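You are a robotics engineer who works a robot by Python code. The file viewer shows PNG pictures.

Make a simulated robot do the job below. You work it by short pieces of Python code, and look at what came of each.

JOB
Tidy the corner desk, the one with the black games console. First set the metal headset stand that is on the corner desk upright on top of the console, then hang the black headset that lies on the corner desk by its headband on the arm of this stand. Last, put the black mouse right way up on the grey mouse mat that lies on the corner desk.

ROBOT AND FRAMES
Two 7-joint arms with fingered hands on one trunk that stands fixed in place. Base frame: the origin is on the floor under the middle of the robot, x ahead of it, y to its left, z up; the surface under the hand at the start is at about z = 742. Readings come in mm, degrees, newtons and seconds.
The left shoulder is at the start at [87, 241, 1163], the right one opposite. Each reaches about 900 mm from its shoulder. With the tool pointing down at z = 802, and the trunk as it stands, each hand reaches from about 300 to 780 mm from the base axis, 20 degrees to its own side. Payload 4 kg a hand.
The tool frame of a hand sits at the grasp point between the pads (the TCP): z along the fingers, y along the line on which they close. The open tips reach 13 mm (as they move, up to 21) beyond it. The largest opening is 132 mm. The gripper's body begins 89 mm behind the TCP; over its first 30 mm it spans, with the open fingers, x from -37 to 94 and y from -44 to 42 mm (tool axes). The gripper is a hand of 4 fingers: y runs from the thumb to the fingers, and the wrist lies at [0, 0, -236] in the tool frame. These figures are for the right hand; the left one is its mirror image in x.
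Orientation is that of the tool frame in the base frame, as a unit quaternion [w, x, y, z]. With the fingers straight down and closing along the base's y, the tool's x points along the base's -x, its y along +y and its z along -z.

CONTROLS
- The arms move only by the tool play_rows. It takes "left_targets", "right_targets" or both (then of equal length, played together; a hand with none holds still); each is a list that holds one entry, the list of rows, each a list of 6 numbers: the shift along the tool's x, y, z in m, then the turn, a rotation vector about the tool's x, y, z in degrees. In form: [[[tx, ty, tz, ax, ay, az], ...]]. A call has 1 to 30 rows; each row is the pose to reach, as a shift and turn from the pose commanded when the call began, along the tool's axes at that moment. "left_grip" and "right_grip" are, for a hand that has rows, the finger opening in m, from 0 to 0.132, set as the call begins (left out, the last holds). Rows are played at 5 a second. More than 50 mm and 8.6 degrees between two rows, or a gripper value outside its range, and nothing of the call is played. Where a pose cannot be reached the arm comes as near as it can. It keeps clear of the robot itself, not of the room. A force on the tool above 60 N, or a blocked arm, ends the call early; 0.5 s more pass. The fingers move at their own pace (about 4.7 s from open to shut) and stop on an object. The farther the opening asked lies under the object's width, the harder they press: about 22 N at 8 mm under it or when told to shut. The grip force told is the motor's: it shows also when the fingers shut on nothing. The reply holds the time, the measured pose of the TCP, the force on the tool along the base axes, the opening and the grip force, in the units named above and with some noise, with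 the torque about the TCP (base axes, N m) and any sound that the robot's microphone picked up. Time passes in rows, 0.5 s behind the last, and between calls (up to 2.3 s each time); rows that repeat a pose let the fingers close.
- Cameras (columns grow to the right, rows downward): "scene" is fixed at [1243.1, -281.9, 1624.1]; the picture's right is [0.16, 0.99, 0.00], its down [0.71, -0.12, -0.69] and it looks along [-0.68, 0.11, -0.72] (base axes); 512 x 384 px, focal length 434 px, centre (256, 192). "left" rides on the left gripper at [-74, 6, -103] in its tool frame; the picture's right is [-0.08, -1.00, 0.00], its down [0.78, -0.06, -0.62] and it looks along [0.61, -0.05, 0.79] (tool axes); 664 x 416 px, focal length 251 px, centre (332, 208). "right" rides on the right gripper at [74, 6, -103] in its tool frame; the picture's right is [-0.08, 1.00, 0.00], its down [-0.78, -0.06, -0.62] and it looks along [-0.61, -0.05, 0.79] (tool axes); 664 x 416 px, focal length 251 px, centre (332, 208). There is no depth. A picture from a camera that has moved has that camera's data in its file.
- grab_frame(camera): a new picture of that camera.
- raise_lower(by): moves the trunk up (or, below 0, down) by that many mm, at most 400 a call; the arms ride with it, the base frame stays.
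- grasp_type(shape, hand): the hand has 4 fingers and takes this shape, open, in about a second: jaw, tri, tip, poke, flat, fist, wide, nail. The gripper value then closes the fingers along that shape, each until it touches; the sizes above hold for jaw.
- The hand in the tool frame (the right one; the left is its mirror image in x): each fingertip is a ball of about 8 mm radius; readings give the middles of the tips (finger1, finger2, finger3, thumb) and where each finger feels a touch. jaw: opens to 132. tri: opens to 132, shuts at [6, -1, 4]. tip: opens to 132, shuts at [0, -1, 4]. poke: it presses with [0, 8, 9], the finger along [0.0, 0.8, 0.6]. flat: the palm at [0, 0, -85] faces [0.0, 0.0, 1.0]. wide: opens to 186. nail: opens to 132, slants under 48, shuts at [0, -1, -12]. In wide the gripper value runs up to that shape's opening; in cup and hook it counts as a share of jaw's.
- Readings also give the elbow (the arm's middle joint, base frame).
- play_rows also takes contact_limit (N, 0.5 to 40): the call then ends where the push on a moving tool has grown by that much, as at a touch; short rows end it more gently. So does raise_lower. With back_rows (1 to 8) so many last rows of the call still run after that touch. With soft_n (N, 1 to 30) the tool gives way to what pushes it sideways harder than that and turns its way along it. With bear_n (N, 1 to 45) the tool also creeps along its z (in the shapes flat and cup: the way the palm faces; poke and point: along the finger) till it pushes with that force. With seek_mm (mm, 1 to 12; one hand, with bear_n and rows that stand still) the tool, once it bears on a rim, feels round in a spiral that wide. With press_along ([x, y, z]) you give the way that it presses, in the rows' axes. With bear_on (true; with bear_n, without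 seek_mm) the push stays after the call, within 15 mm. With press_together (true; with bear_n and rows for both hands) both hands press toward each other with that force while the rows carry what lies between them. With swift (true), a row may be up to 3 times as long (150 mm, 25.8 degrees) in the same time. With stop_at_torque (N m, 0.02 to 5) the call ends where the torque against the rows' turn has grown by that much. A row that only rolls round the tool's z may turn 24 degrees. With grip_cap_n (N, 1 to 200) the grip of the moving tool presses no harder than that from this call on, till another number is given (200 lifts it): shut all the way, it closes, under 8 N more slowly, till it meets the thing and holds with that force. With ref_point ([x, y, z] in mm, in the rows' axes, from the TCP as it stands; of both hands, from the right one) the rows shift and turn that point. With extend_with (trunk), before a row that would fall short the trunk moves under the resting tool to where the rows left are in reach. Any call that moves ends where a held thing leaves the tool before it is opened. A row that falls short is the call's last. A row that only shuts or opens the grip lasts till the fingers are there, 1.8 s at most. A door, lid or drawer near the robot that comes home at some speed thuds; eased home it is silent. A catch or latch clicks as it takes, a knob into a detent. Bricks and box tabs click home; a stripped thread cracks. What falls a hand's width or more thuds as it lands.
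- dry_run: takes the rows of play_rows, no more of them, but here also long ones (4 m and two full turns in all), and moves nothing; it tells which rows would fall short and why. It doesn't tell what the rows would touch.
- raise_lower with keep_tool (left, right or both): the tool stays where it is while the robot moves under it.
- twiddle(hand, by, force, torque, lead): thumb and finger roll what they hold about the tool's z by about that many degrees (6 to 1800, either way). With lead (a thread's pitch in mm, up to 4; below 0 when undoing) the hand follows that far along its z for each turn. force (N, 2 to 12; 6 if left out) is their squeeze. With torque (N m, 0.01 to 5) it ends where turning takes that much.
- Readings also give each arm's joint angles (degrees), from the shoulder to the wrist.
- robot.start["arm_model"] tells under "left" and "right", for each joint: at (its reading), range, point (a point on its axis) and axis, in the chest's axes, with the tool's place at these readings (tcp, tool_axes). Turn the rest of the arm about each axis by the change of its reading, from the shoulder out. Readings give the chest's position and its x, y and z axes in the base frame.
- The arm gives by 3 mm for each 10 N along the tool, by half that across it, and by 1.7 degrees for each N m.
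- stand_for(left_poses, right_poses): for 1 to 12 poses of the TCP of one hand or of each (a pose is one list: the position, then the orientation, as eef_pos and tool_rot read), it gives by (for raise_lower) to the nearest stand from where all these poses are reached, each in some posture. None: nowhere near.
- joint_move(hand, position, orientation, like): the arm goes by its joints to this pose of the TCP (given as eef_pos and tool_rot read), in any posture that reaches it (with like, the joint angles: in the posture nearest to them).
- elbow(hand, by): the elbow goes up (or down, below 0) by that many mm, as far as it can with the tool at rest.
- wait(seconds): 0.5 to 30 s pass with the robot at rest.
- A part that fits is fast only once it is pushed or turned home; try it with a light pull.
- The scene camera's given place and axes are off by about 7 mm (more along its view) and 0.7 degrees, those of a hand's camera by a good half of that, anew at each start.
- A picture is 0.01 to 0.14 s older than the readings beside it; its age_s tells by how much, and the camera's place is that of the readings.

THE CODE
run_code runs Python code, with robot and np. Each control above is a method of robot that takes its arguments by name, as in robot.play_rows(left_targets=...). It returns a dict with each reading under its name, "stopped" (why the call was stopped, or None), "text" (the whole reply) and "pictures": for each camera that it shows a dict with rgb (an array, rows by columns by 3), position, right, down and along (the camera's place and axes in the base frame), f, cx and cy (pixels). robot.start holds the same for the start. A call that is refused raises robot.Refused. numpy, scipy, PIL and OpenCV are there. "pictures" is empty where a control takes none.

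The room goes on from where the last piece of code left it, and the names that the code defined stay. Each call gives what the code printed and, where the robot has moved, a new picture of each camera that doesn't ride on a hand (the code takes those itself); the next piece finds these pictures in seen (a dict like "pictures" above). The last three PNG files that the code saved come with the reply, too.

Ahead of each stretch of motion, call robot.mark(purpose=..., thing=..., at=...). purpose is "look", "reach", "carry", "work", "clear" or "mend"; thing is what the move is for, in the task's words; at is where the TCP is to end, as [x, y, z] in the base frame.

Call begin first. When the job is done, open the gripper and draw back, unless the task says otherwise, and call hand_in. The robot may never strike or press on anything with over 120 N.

Request:
begin()

```text
The code runs in /workdir/runs/start0.
clock: 0.0
left_eef_pos: [526.3, 176.2, 1137.6]
left_tool_rot: [0.0, 0.0, 1.0, 0.0]
left_contact_force: [0.1, 0.2, 0.4]
left_wrist_torque: [0.0, 0.01, -0.04]
left_width: 131.5
left_grip_force: 0.1
left_shape: jaw
left_fingertips: [[-23.2, 74.5, 4.7], [0.0, 74.6, 4.7], [22.5, 74.4, 4.4], [0.9, -76.2, 4.5]]
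left_joint angles: [169.3, -8.1, 2.6, 94.9, 7.4, -65.9, 92.0]
left_elbow: [228.2, 192.4, 1473.9]
right_eef_pos: [514.0, -300.6, 1066.9]
right_tool_rot: [0.001, 0.0, 1.0, 0.0]
right_contact_force: [0.9, -0.3, 0.2]
right_wrist_torque: [-0.02, 0.03, -0.03]
right_width: 131.7
right_grip_force: 0.0
right_shape: jaw
right_fingertips: [[23.4, 74.6, 4.8], [-0.4, 73.9, 4.9], [-22.9, 73.9, 5.3], [-0.8, -75.2, 4.2]]
right_joint angles: [161.8, 34.0, 21.9, 104.3, 136.4, 66.3, 118.5]
right_elbow: [240.9, -421.4, 1411.8]
trunk travel left (down, up): [-177.0, 174.0]
chest position: [67.4, 0.6, 1167.1]
chest axes: [[0.9897, 0.0, -0.1434], [0.0, 1.0, 0.0], [0.1434, 0.0, 0.9897]]
at 0 s; pictures: scene
```

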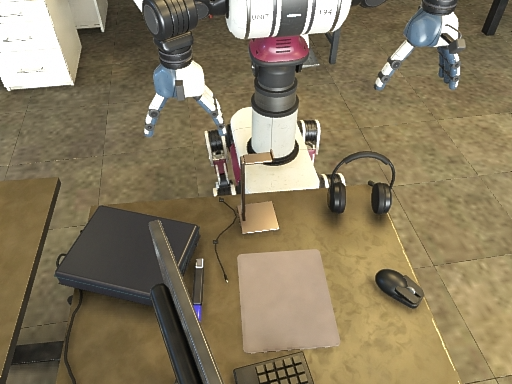

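```python
from PIL import Image
import numpy as np, json
P={}
for c in ['scene','left','right']:
    r=robot.grab_frame(camera=c)
    p=r['pictures'][c]
    P[c]=p
    print(c,{k:v for k,v in p.items() if k!='rgb'})
    im=Image.fromarray(p['rgb'])
    im.resize((im.width*2,im.height*2),Image.LANCZOS).save(f'{c}0.png')
print(robot.start.keys())
print(robot.start['arm_model'])
print(r['text'])
```

```text
scene {'position': array([1243.1, -281.9, 1624.1]), 'right': array([0.163 , 0.9866, 0.    ]), 'down': array([ 0.7122, -0.1177, -0.692 ]), 'along': array([-0.6828,  0.1128, -0.7219]), 'f': 433.7, 'cx': 256.0, 'cy': 192.0, 'age_s': 0.053}
left {'position': array([ 600.5,  182.5, 1238.8]), 'right': array([ 7.870e-02, -9.969e-01,  4.000e-04]), 'down': array([-0.7847, -0.0617,  0.6168]), 'along': array([-0.6149, -0.0489, -0.7871]), 'f': 250.8, 'cx': 332.0, 'cy': 208.0, 'age_s': 0.023}
right {'position': array([ 441.2, -294.1, 1171.8]), 'right': array([ 7.800e-02,  9.969e-01, -1.000e-04]), 'down': array([ 0.785 , -0.0614,  0.6165]), 'along': array([ 0.6146, -0.0481, -0.7873]), 'f': 250.8, 'cx': 332.0, 'cy': 208.0, 'age_s': 0.048}
dict_keys(['stopped', 'text', 'clock', 'left_eef_pos', 'left_tool_rot', 'left_contact_force', 'left_wrist_torque', 'left_width', 'left_grip_force', 'left_shape', 'left_fingertips', 'left_joint angles', 'left_elbow', 'right_eef_pos', 'right_tool_rot', 'right_contact_force', 'right_wrist_torque', 'right_width', 'right_grip_force', 'right_shape', 'right_fingertips', 'right_joint angles', 'right_elbow', 'trunk travel left (down, up)', 'chest position', 'chest axes', 'pictures', 'arm_model'])
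{'left': {'at': [169.34, -8.05, 2.56, 94.9, 7.42, -65.89, 92.02], 'range': [[-66.0, 170.0], [-23.0, 147.0], [-147.0, 147.0], [2.0, 144.0], [-164.0, 164.0], [-115.0, 115.0], [-172.0, 172.0]], 'point': [[20.0, 170.2, 0.0], [20.0, 241.2, 0.0], [38.9, 226.8, 100.2], [112.7, 191.7, 328.1], [218.3, 184.1, 329.4], [425.4, 177.2, 270.5], [433.3, 177.2, 216.1]], 'axis': [[0.0, -1.0, 0.0], [-0.9827, 0.0, 0.185], [-0.1832, 0.1401, -0.973], [0.0699, 0.9891, 0.1293], [-0.9614, 0.0322, 0.2734], [-0.0349, -0.9994, -0.0052], [-0.1435, -0.0001, 0.9897]], 'slides': [False, False, False, False, False, False, False], 'tcp': [459.3, 177.2, 36.6], 'tool_axes': [[-0.9897, 0.0, -0.1435], [0.0, 1.0, 0.0001], [0.1435, 0.0001, -0.9897]]}, 'right': {'at': [161.85, 34.05, 21.86, 104.26, 136.43, 66.32, 118.5], 'range': [[-66.0, 170.0], [-23.0, 147.0], [-147.0, 147.0], [2.0, 144.0], [-164.0, 164.0], [-115.0, 115.0], [-172.0, 172.0]], 'point': [[20.0, -170.2, 0.0], [20.0, -241.2, 0.0], [46.6, -298.8, 81.1], [137.4, -424.0, 267.4], [238.7, -393.9, 261.4], [422.7, -299.8, 200.6], [430.6, -299.8, 146.1]], 'axis': [[0.0, -1.0, 0.0], [0.9502, 0.0, -0.3116], [0.2582, -0.5599, 0.7873], [-0.1919, 0.769, 0.6098], [0.8541, 0.4369, -0.2821], [-0.4722, 0.8788, -0.0687], [0.1435, -0.0003, -0.9897]], 'slides': [False, False, False, False, False, False, False], 'tcp': [456.6, -299.8, -33.3], 'tool_axes': [[-0.9897, -0.0001, -0.1435], [-0.0001, 1.0, -0.0003], [0.1435, -0.0003, -0.9897]]}}
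taken
at 0 s; pictures: scene0.png, left0.png, right0.png
```

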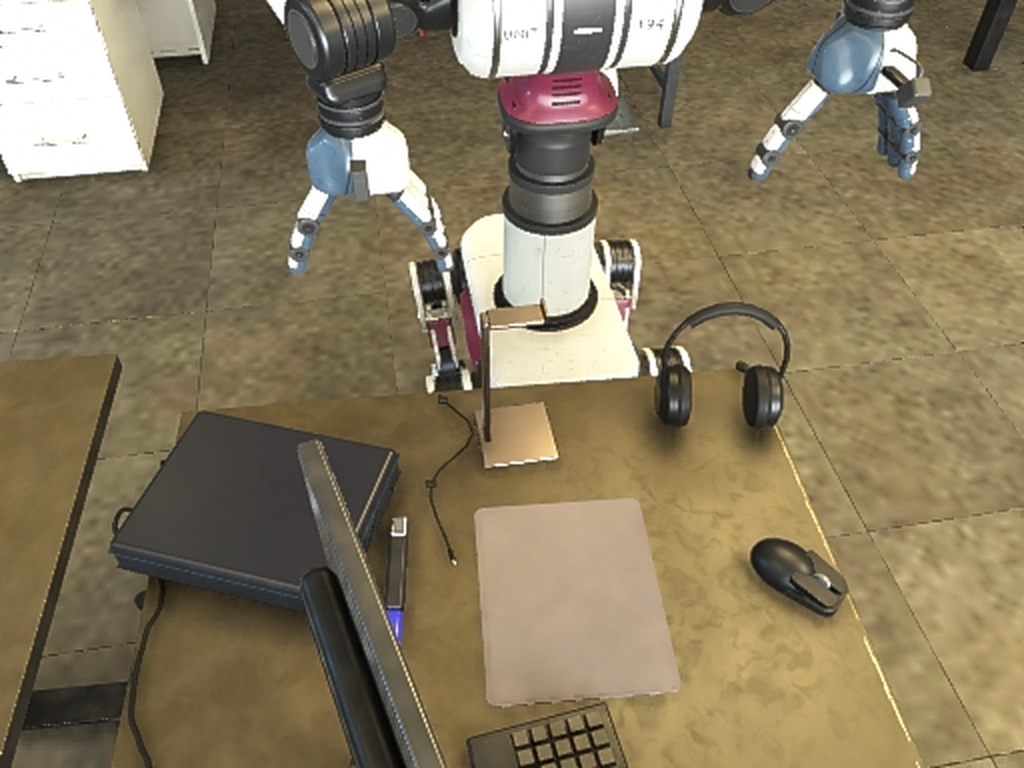

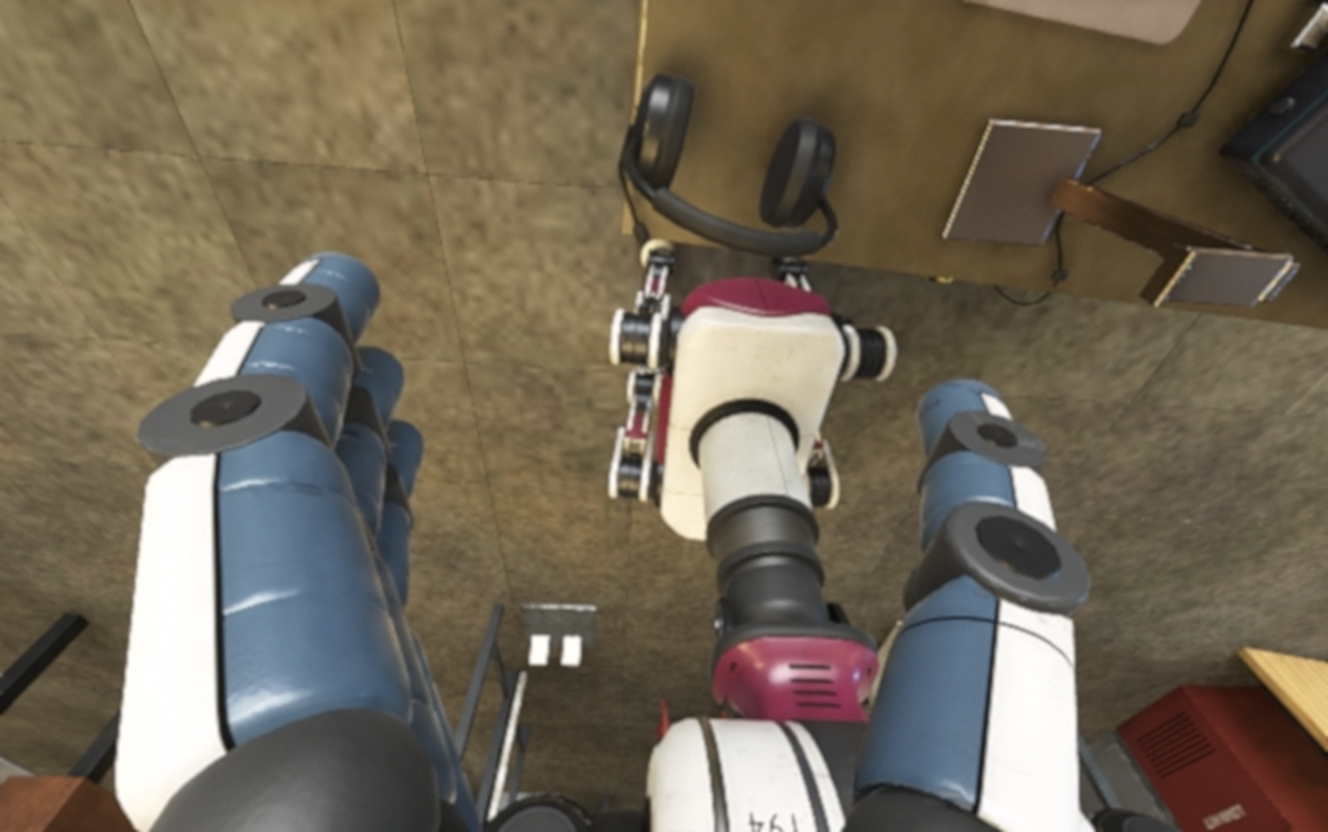

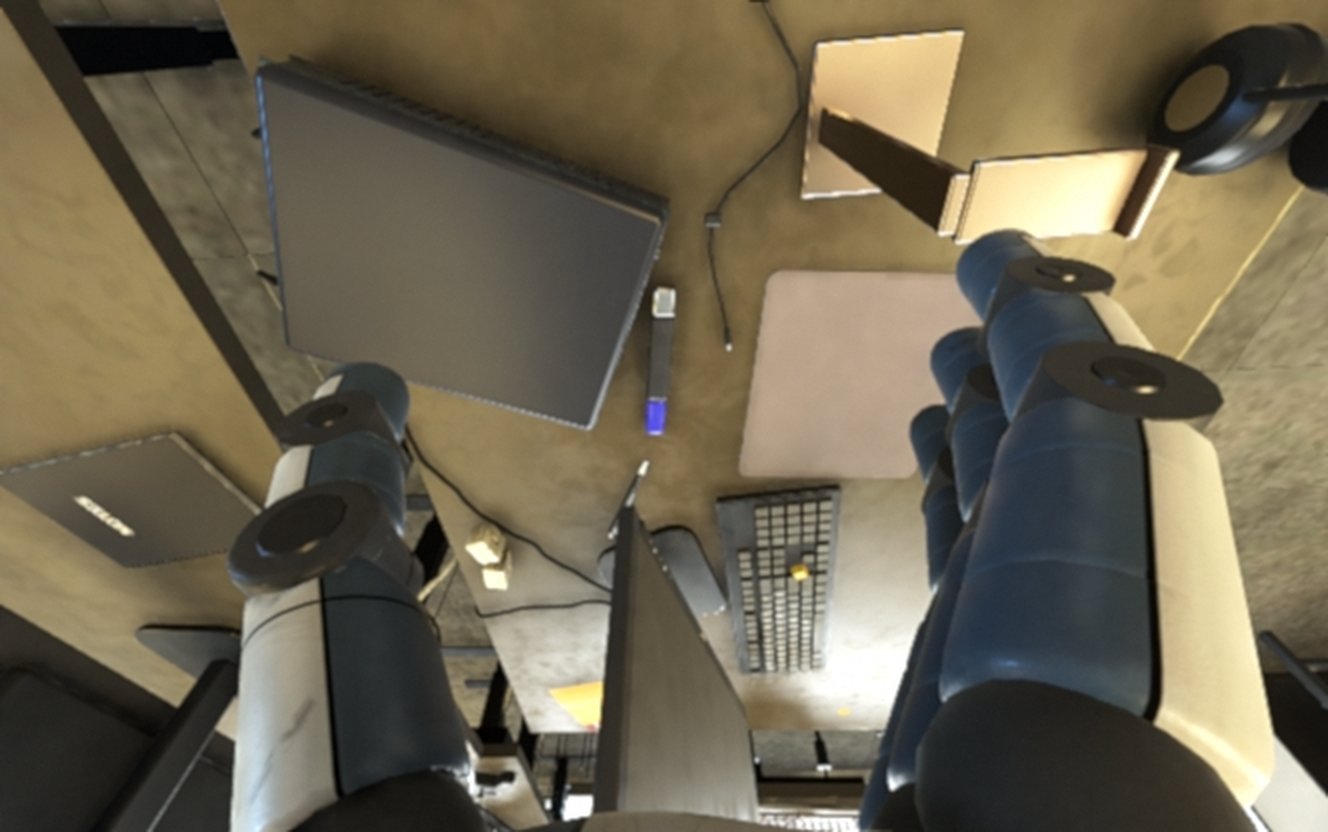

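```python
import cv2
from PIL import ImageDraw
from scipy.spatial.transform import Rotation as Rot, Slerp
np.set_printoptions(precision=1,suppress=True)
def ray(p,u,v):
    d=np.array(p['along'])+np.array(p['right'])*(u-p['cx'])/p['f']+np.array(p['down'])*(v-p['cy'])/p['f']
    return np.array(p['position'],float),d/np.linalg.norm(d)
def atz(p,u,v,z):
    o,d=ray(p,u,v); return o+d*(z-o[2])/d[2]
def proj(p,X):
    X=np.array(X,float)-p['position']; z=X@p['along']
    return np.stack([p['cx']+p['f']*(X@p['right'])/z,p['cy']+p['f']*(X@p['down'])/z],-1)
def tri(*obs):
    A=np.zeros((3,3));b=np.zeros(3)
    for p,u,v in obs:
        o,d=ray(p,u,v);M=np.eye(3)-np.outer(d,d);A+=M;b+=M@o
    X=np.linalg.solve(A,b)
    res=[]
    for p,u,v in obs:
        o,d=ray(p,u,v);res.append(np.linalg.norm(np.cross(X-o,d)))
    return X,np.array(res)
def zoom(p,box,name,s=None,gamma=1.0,pts=None,step=10,lines=None):
    x0,y0,x1,y1=box
    if s is None: s=int(min(1200/(x1-x0),1000/(y1-y0)))
    a=p['rgb'].astype(float)/255
    a=(a**gamma*255).clip(0,255).astype(np.uint8)
    im=Image.fromarray(a).crop(box).resize(((x1-x0)*s,(y1-y0)*s),Image.BICUBIC)
    d=ImageDraw.Draw(im)
    for x in range((x0//step+1)*step,x1,step):
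        d.line([((x-x0)*s,0),((x-x0)*s,8)],fill=(255,255,0)); d.text(((x-x0)*s-8,10),str(x),fill=(255,255,0))
        for y in range((y0//step+1)*step,y1,step):
            d.ellipse([(x-x0)*s-1,(y-y0)*s-1,(x-x0)*s+1,(y-y0)*s+1],fill=(0,255,255))
    for y in range((y0//step+1)*step,y1,step):
        d.line([(0,(y-y0)*s),(8,(y-y0)*s)],fill=(255,255,0)); d.text((10,(y-y0)*s-5),str(y),fill=(255,255,0))
    if pts is not None:
        for q in proj(p,np.array(pts)):
            x,y=(q[0]-x0)*s,(q[1]-y0)*s
            d.ellipse([x-2,y-2,x+2,y+2],fill=(255,0,0))
    if lines is not None:
        for L in lines:
            q=proj(p,np.array(L)); d.line([((a-x0)*s,(b-y0)*s) for a,b in q],fill=(255,0,0))
    im.save(name)
def avg(c,n=6):
    ps=[robot.grab_frame(camera=c)['pictures'][c] for i in range(n)]
    p=dict(ps[0]); p['rgb']=np.mean([q['rgb'].astype(float) for q in ps],0).round().astype(np.uint8)
    for k in ['position','right','down','along']: p[k]=np.mean([q[k] for q in ps],0)
    return p
S0=avg('scene');L0=avg('left',3);R0=avg('right',3)
zoom(S0,(205,135,415,250),'a.png',gamma=0.7)
zoom(L0,(290,20,440,150),'b.png',gamma=0.6)
zoom(R0,(380,0,664,140),'c.png',gamma=0.7)
```

```text
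at 0 s; pictures: a.png, b.png, c.png
```

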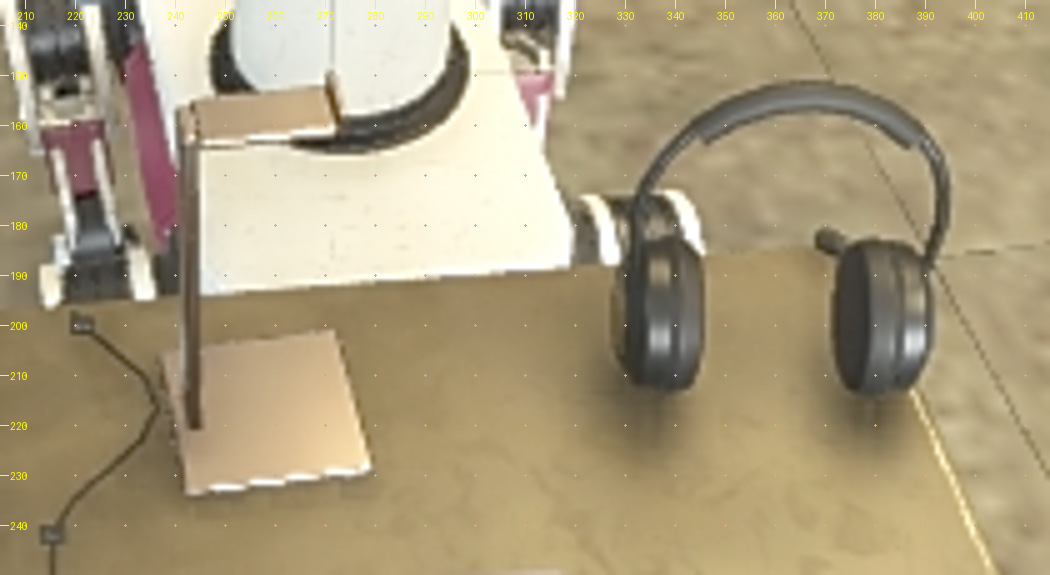

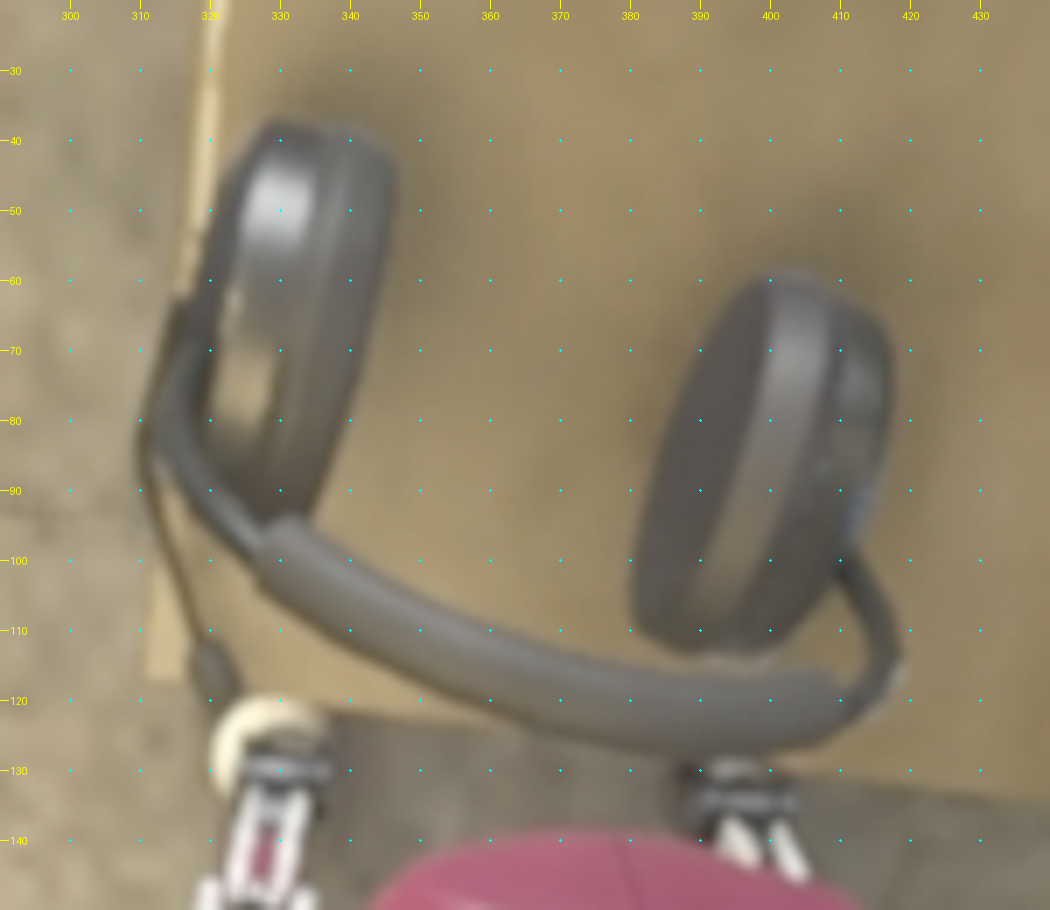

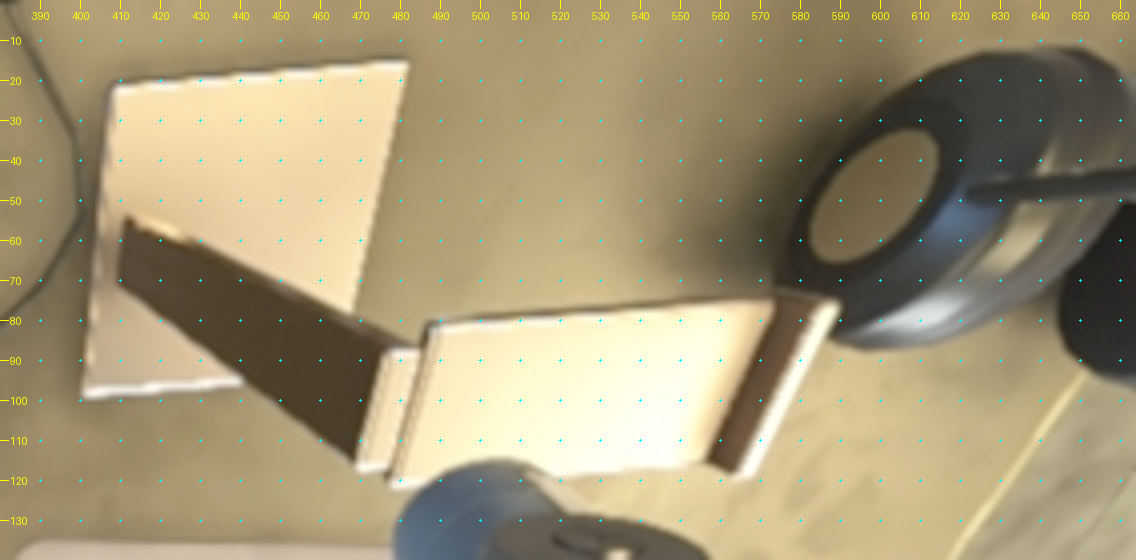

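```python
zoom(L0,(460,40,664,170),'a.png',gamma=0.7)
zoom(S0,(45,190,235,320),'b.png',gamma=0.6)
zoom(R0,(115,15,350,230),'c.png',gamma=0.6)
print('band',tri((S0,367,153),(L0,360,113)))
print('pad end L',tri((S0,388,162),(L0,329,97)))
print('pad end R',tri((S0,345,161),(L0,409,120)))
print('mic',tri((S0,370,183),(L0,320.5,116)))
print('cupL',tri((S0,381.5,198),(L0,332,65)))
print('cupR',tri((S0,337,198),(L0,399,86),(R0,617,49)))
print('base corners')
for s,l,r in [((237.5,205.5),(521.5,121.5),(408,21.5)),((271.5,201),(472,119),(482,15.5)),((279.5,228.5),(495,60),None),((242,233.5),(550.5,64),(400.5,99))]:
    obs=[(S0,)+s,(L0,)+l]+([(R0,)+r] if r else [])
    print(tri(*obs),[atz(*o,746) for o in obs])
```

```text
band (array([493.1, 130.1, 912.1]), array([11.6, 11.6]))
pad end L (array([510.6, 175.7, 896.8]), array([4.8, 4.8]))
pad end R (array([491.7,  67.9, 899.7]), array([2.7, 2.7]))
mic (array([435.1, 187.3, 745.4]), array([6.3, 6.3]))
cupL (array([531.8, 173.8, 789.3]), array([4.1, 4.1]))
cupR (array([509.7,  62.1, 790.6]), array([6.9, 4.2, 5.9]))
base corners
(array([ 460.6, -198.2,  752.8]), array([5.1, 1.5, 4.9])) [array([ 454.6, -202.7,  746. ]), array([ 460.1, -202.5,  746. ]), array([ 459.8, -191.7,  746. ])]
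(array([ 459.5, -102.3,  753.4]), array([7.3, 2.8, 5.3])) [array([ 453.3, -108.2,  746. ]), array([ 457.2, -103.4,  746. ]), array([461., -93., 746.])]
(array([ 554.8, -103.8,  745.1]), array([3.6, 3.6])) [array([ 552. , -105.9,  746. ]), array([ 557.4, -100.3,  746. ])]
(array([ 558.2, -198.4,  750.6]), array([6.5, 3. , 4.3])) [array([ 552.4, -204.3,  746. ]), array([ 559.1, -198.5,  746. ]), array([ 560.1, -192.9,  746. ])]
at 0 s; pictures: a.png, b.png, c.png
```

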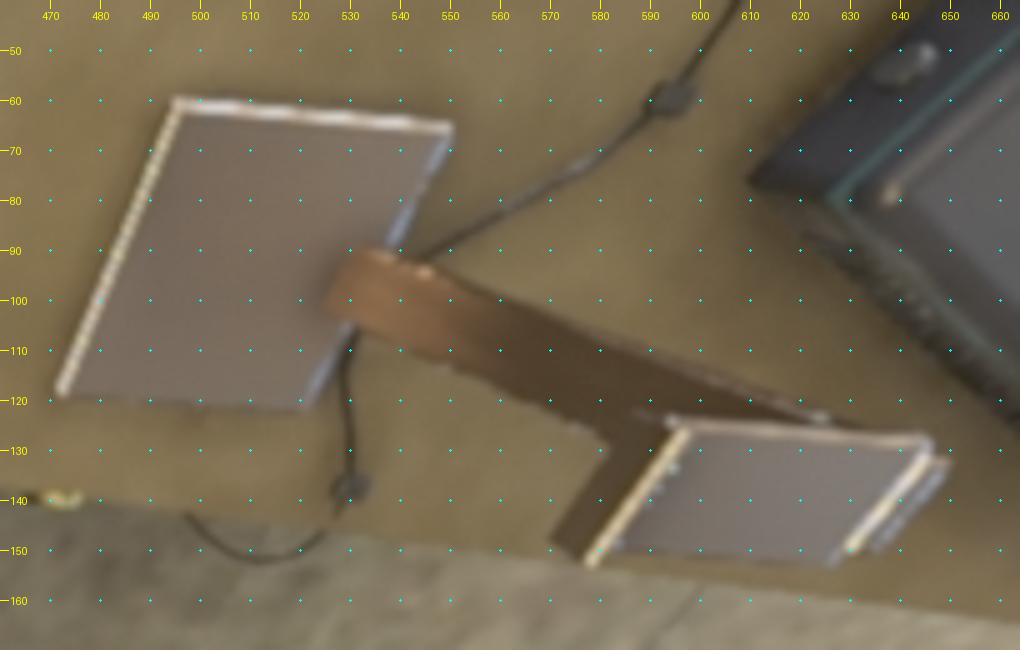

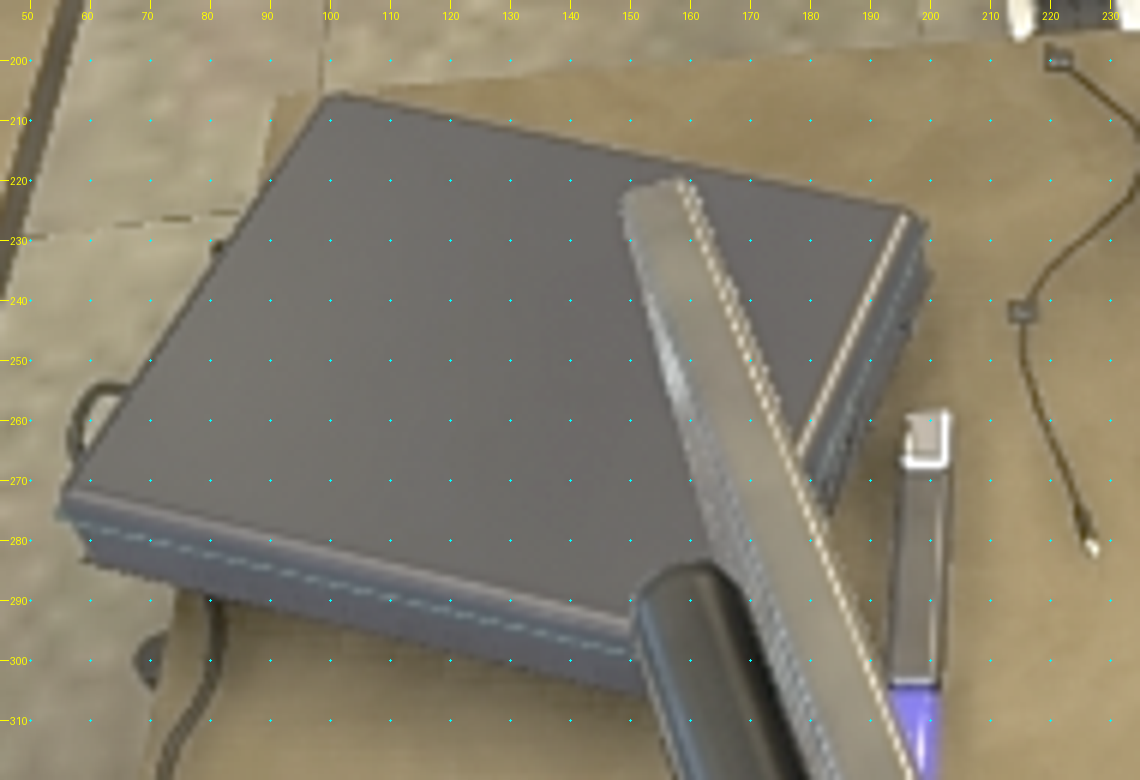

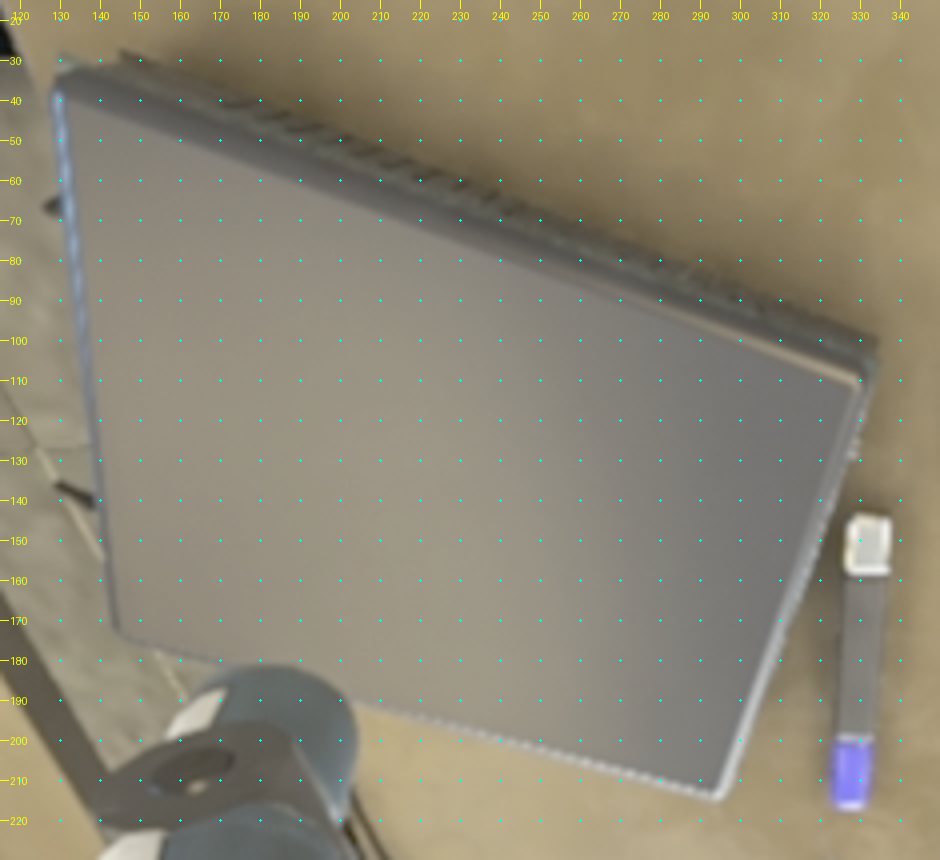

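```python
st=robot.start
def Rq(q): return Rot.from_quat([q[1],q[2],q[3],q[0]])
def qR(R):
    q=R.as_quat(); return [q[3],q[0],q[1],q[2]]
def tips(st,h): return np.array(st[h+'_eef_pos'])+Rq(st[h+'_tool_rot']).apply(np.array(st[h+'_fingertips']))
T=np.vstack([tips(st,'left'),tips(st,'right')])
print(proj(S0,T)); print(proj(L0,T[:4]));print(proj(R0,T[4:]))
zoom(S0,(135,90,240,150),'a.png',pts=T,step=5)
zoom(S0,(365,40,475,100),'b.png',pts=T,step=5)
zoom(S0,(225,240,435,384),'c.png',gamma=0.7)
```

```text
[[457.4  86.2]
 [452.1  80.1]
 [447.   74.3]
 [382.9  86.3]
 [224.4 120.1]
 [225.3 126.9]
 [226.6 133.7]
 [153.2 134.1]]
[[169.8 141.6]
 [184.3 185.4]
 [195.9 219.8]
 [475.4 205.8]]
[[490.6 135. ]
 [474.6 179.9]
 [463.6 213.4]
 [191.4 199.7]]
at 0 s; pictures: a.png, b.png, c.png
```

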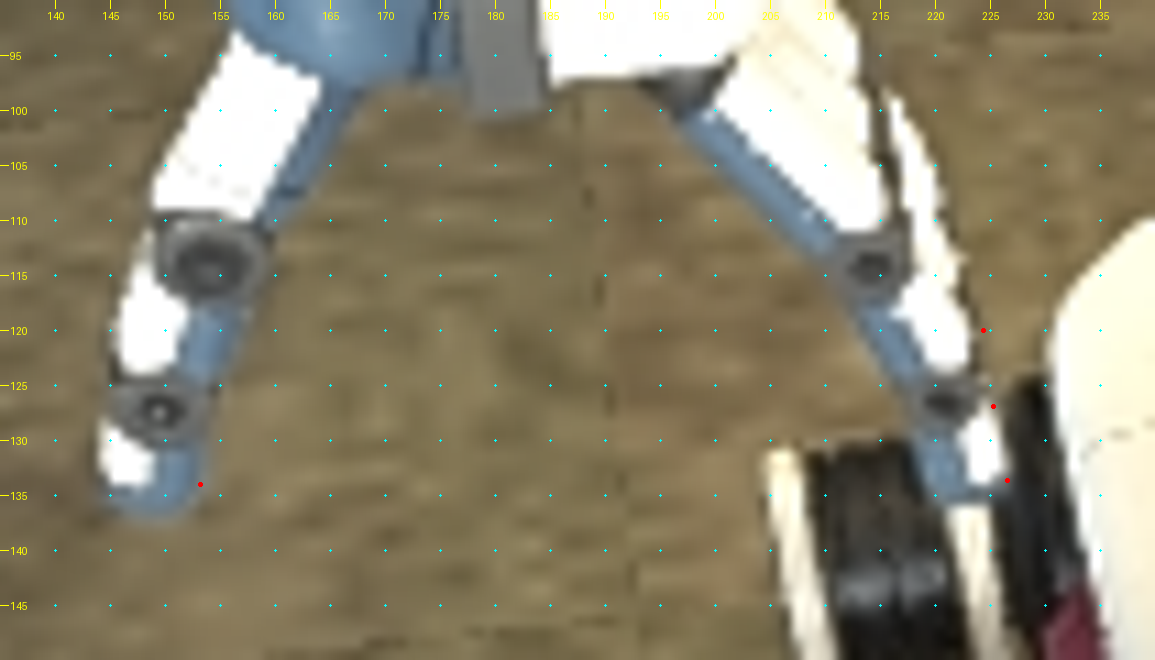

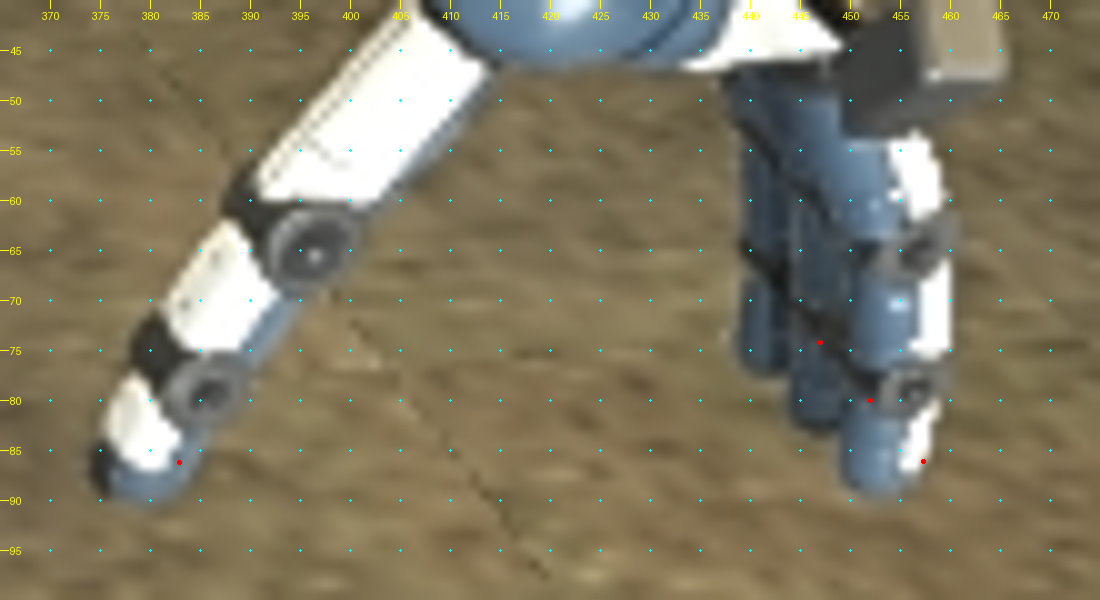

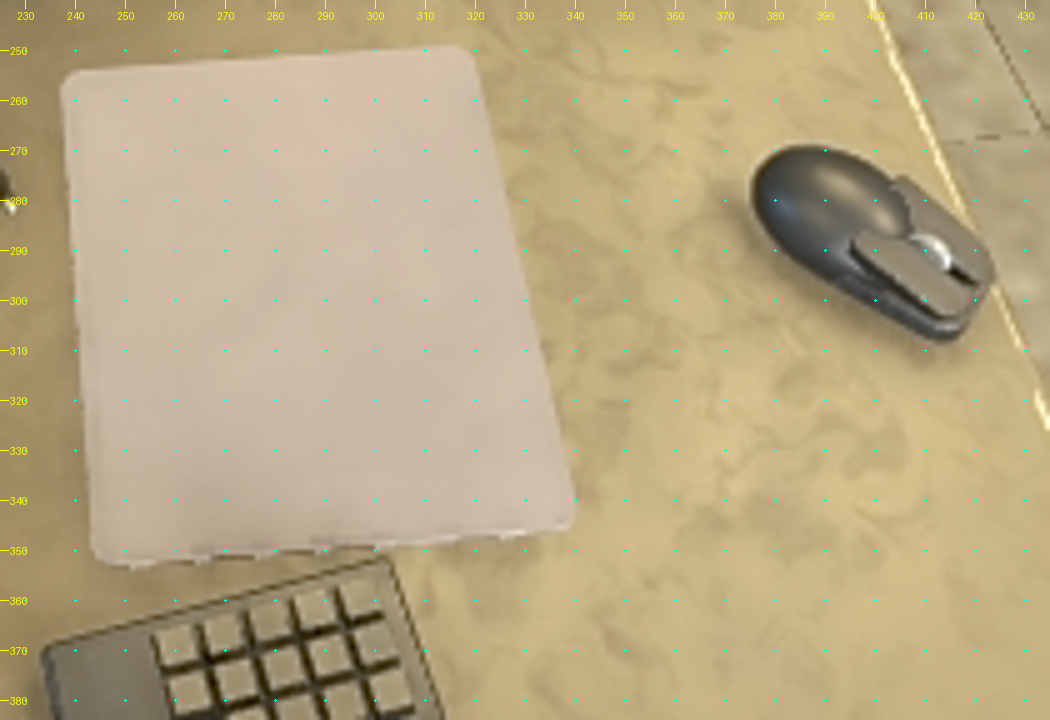

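```python
zoom(R0,(290,90,490,290),'a.png',gamma=0.8)
zoom(S0,(225,140,295,240),'b.png',step=5)
zoom(S0,(365,255,435,315),'c.png',gamma=0.5,step=5)
```

```text
at 0 s; pictures: a.png, b.png, c.png
```

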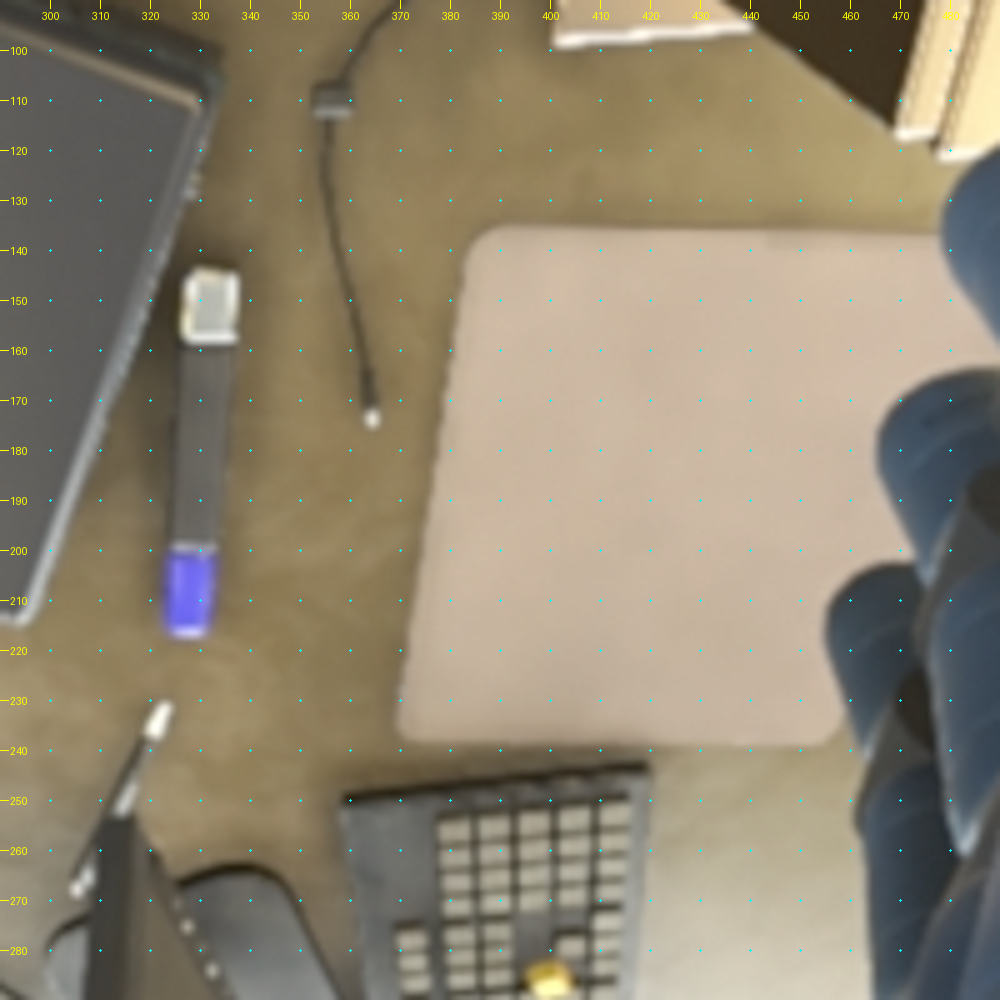

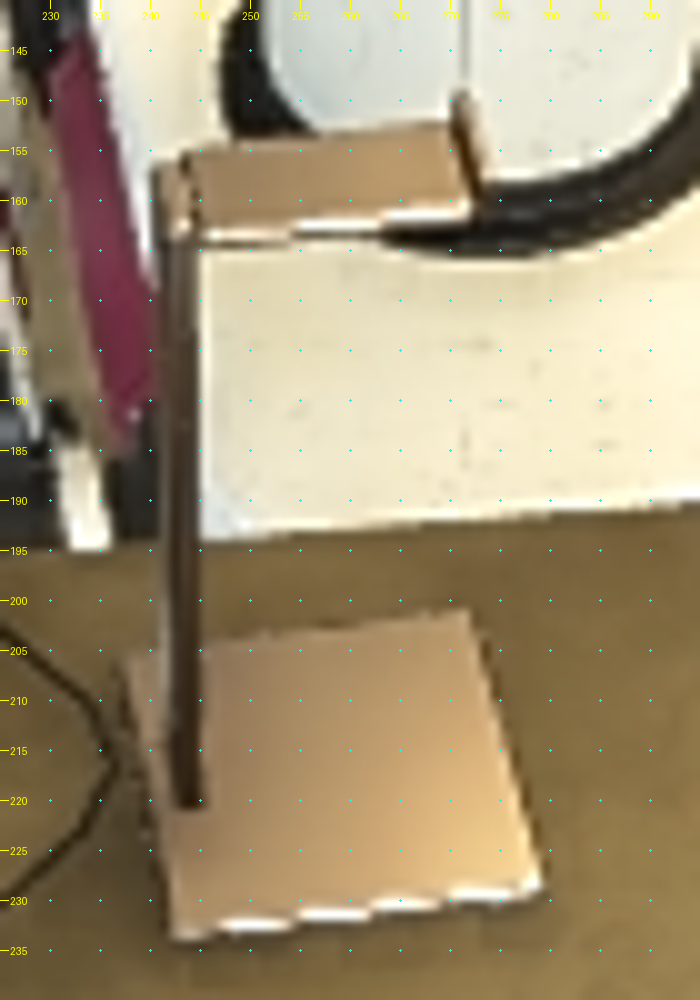

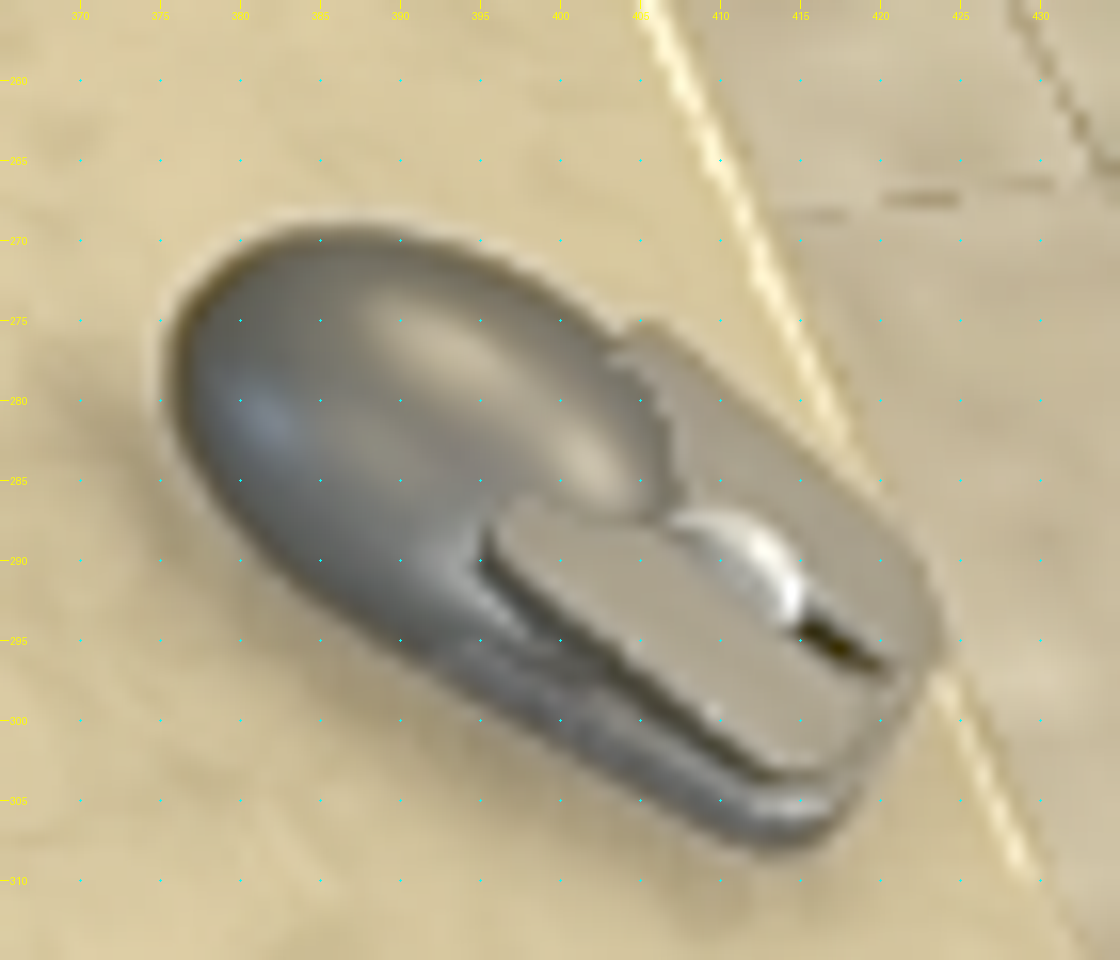

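```python
def circ(p,X,r=8):
    o=np.array(p['position']);d=X-o;n=np.linalg.norm(d);d/=n
    a=np.cross(d,[0,0,1.]);a/=np.linalg.norm(a);b=np.cross(d,a)
    rr=r/np.sqrt(1-(r/n)**2)
    return [X+rr*(a*np.cos(t)+b*np.sin(t)) for t in np.linspace(0,2*np.pi,40)]
zoom(L0,(120,110,530,260),'a.png',gamma=0.8,pts=T[:4],lines=[circ(L0,t) for t in T[:4]],s=3)
zoom(R0,(130,100,540,250),'b.png',gamma=0.7,pts=T[4:],lines=[circ(R0,t) for t in T[4:]],s=3)
zoom(L0,(470,0,664,60),'c.png',gamma=0.8)
```

```text
at 0 s; pictures: a.png, b.png, c.png
```

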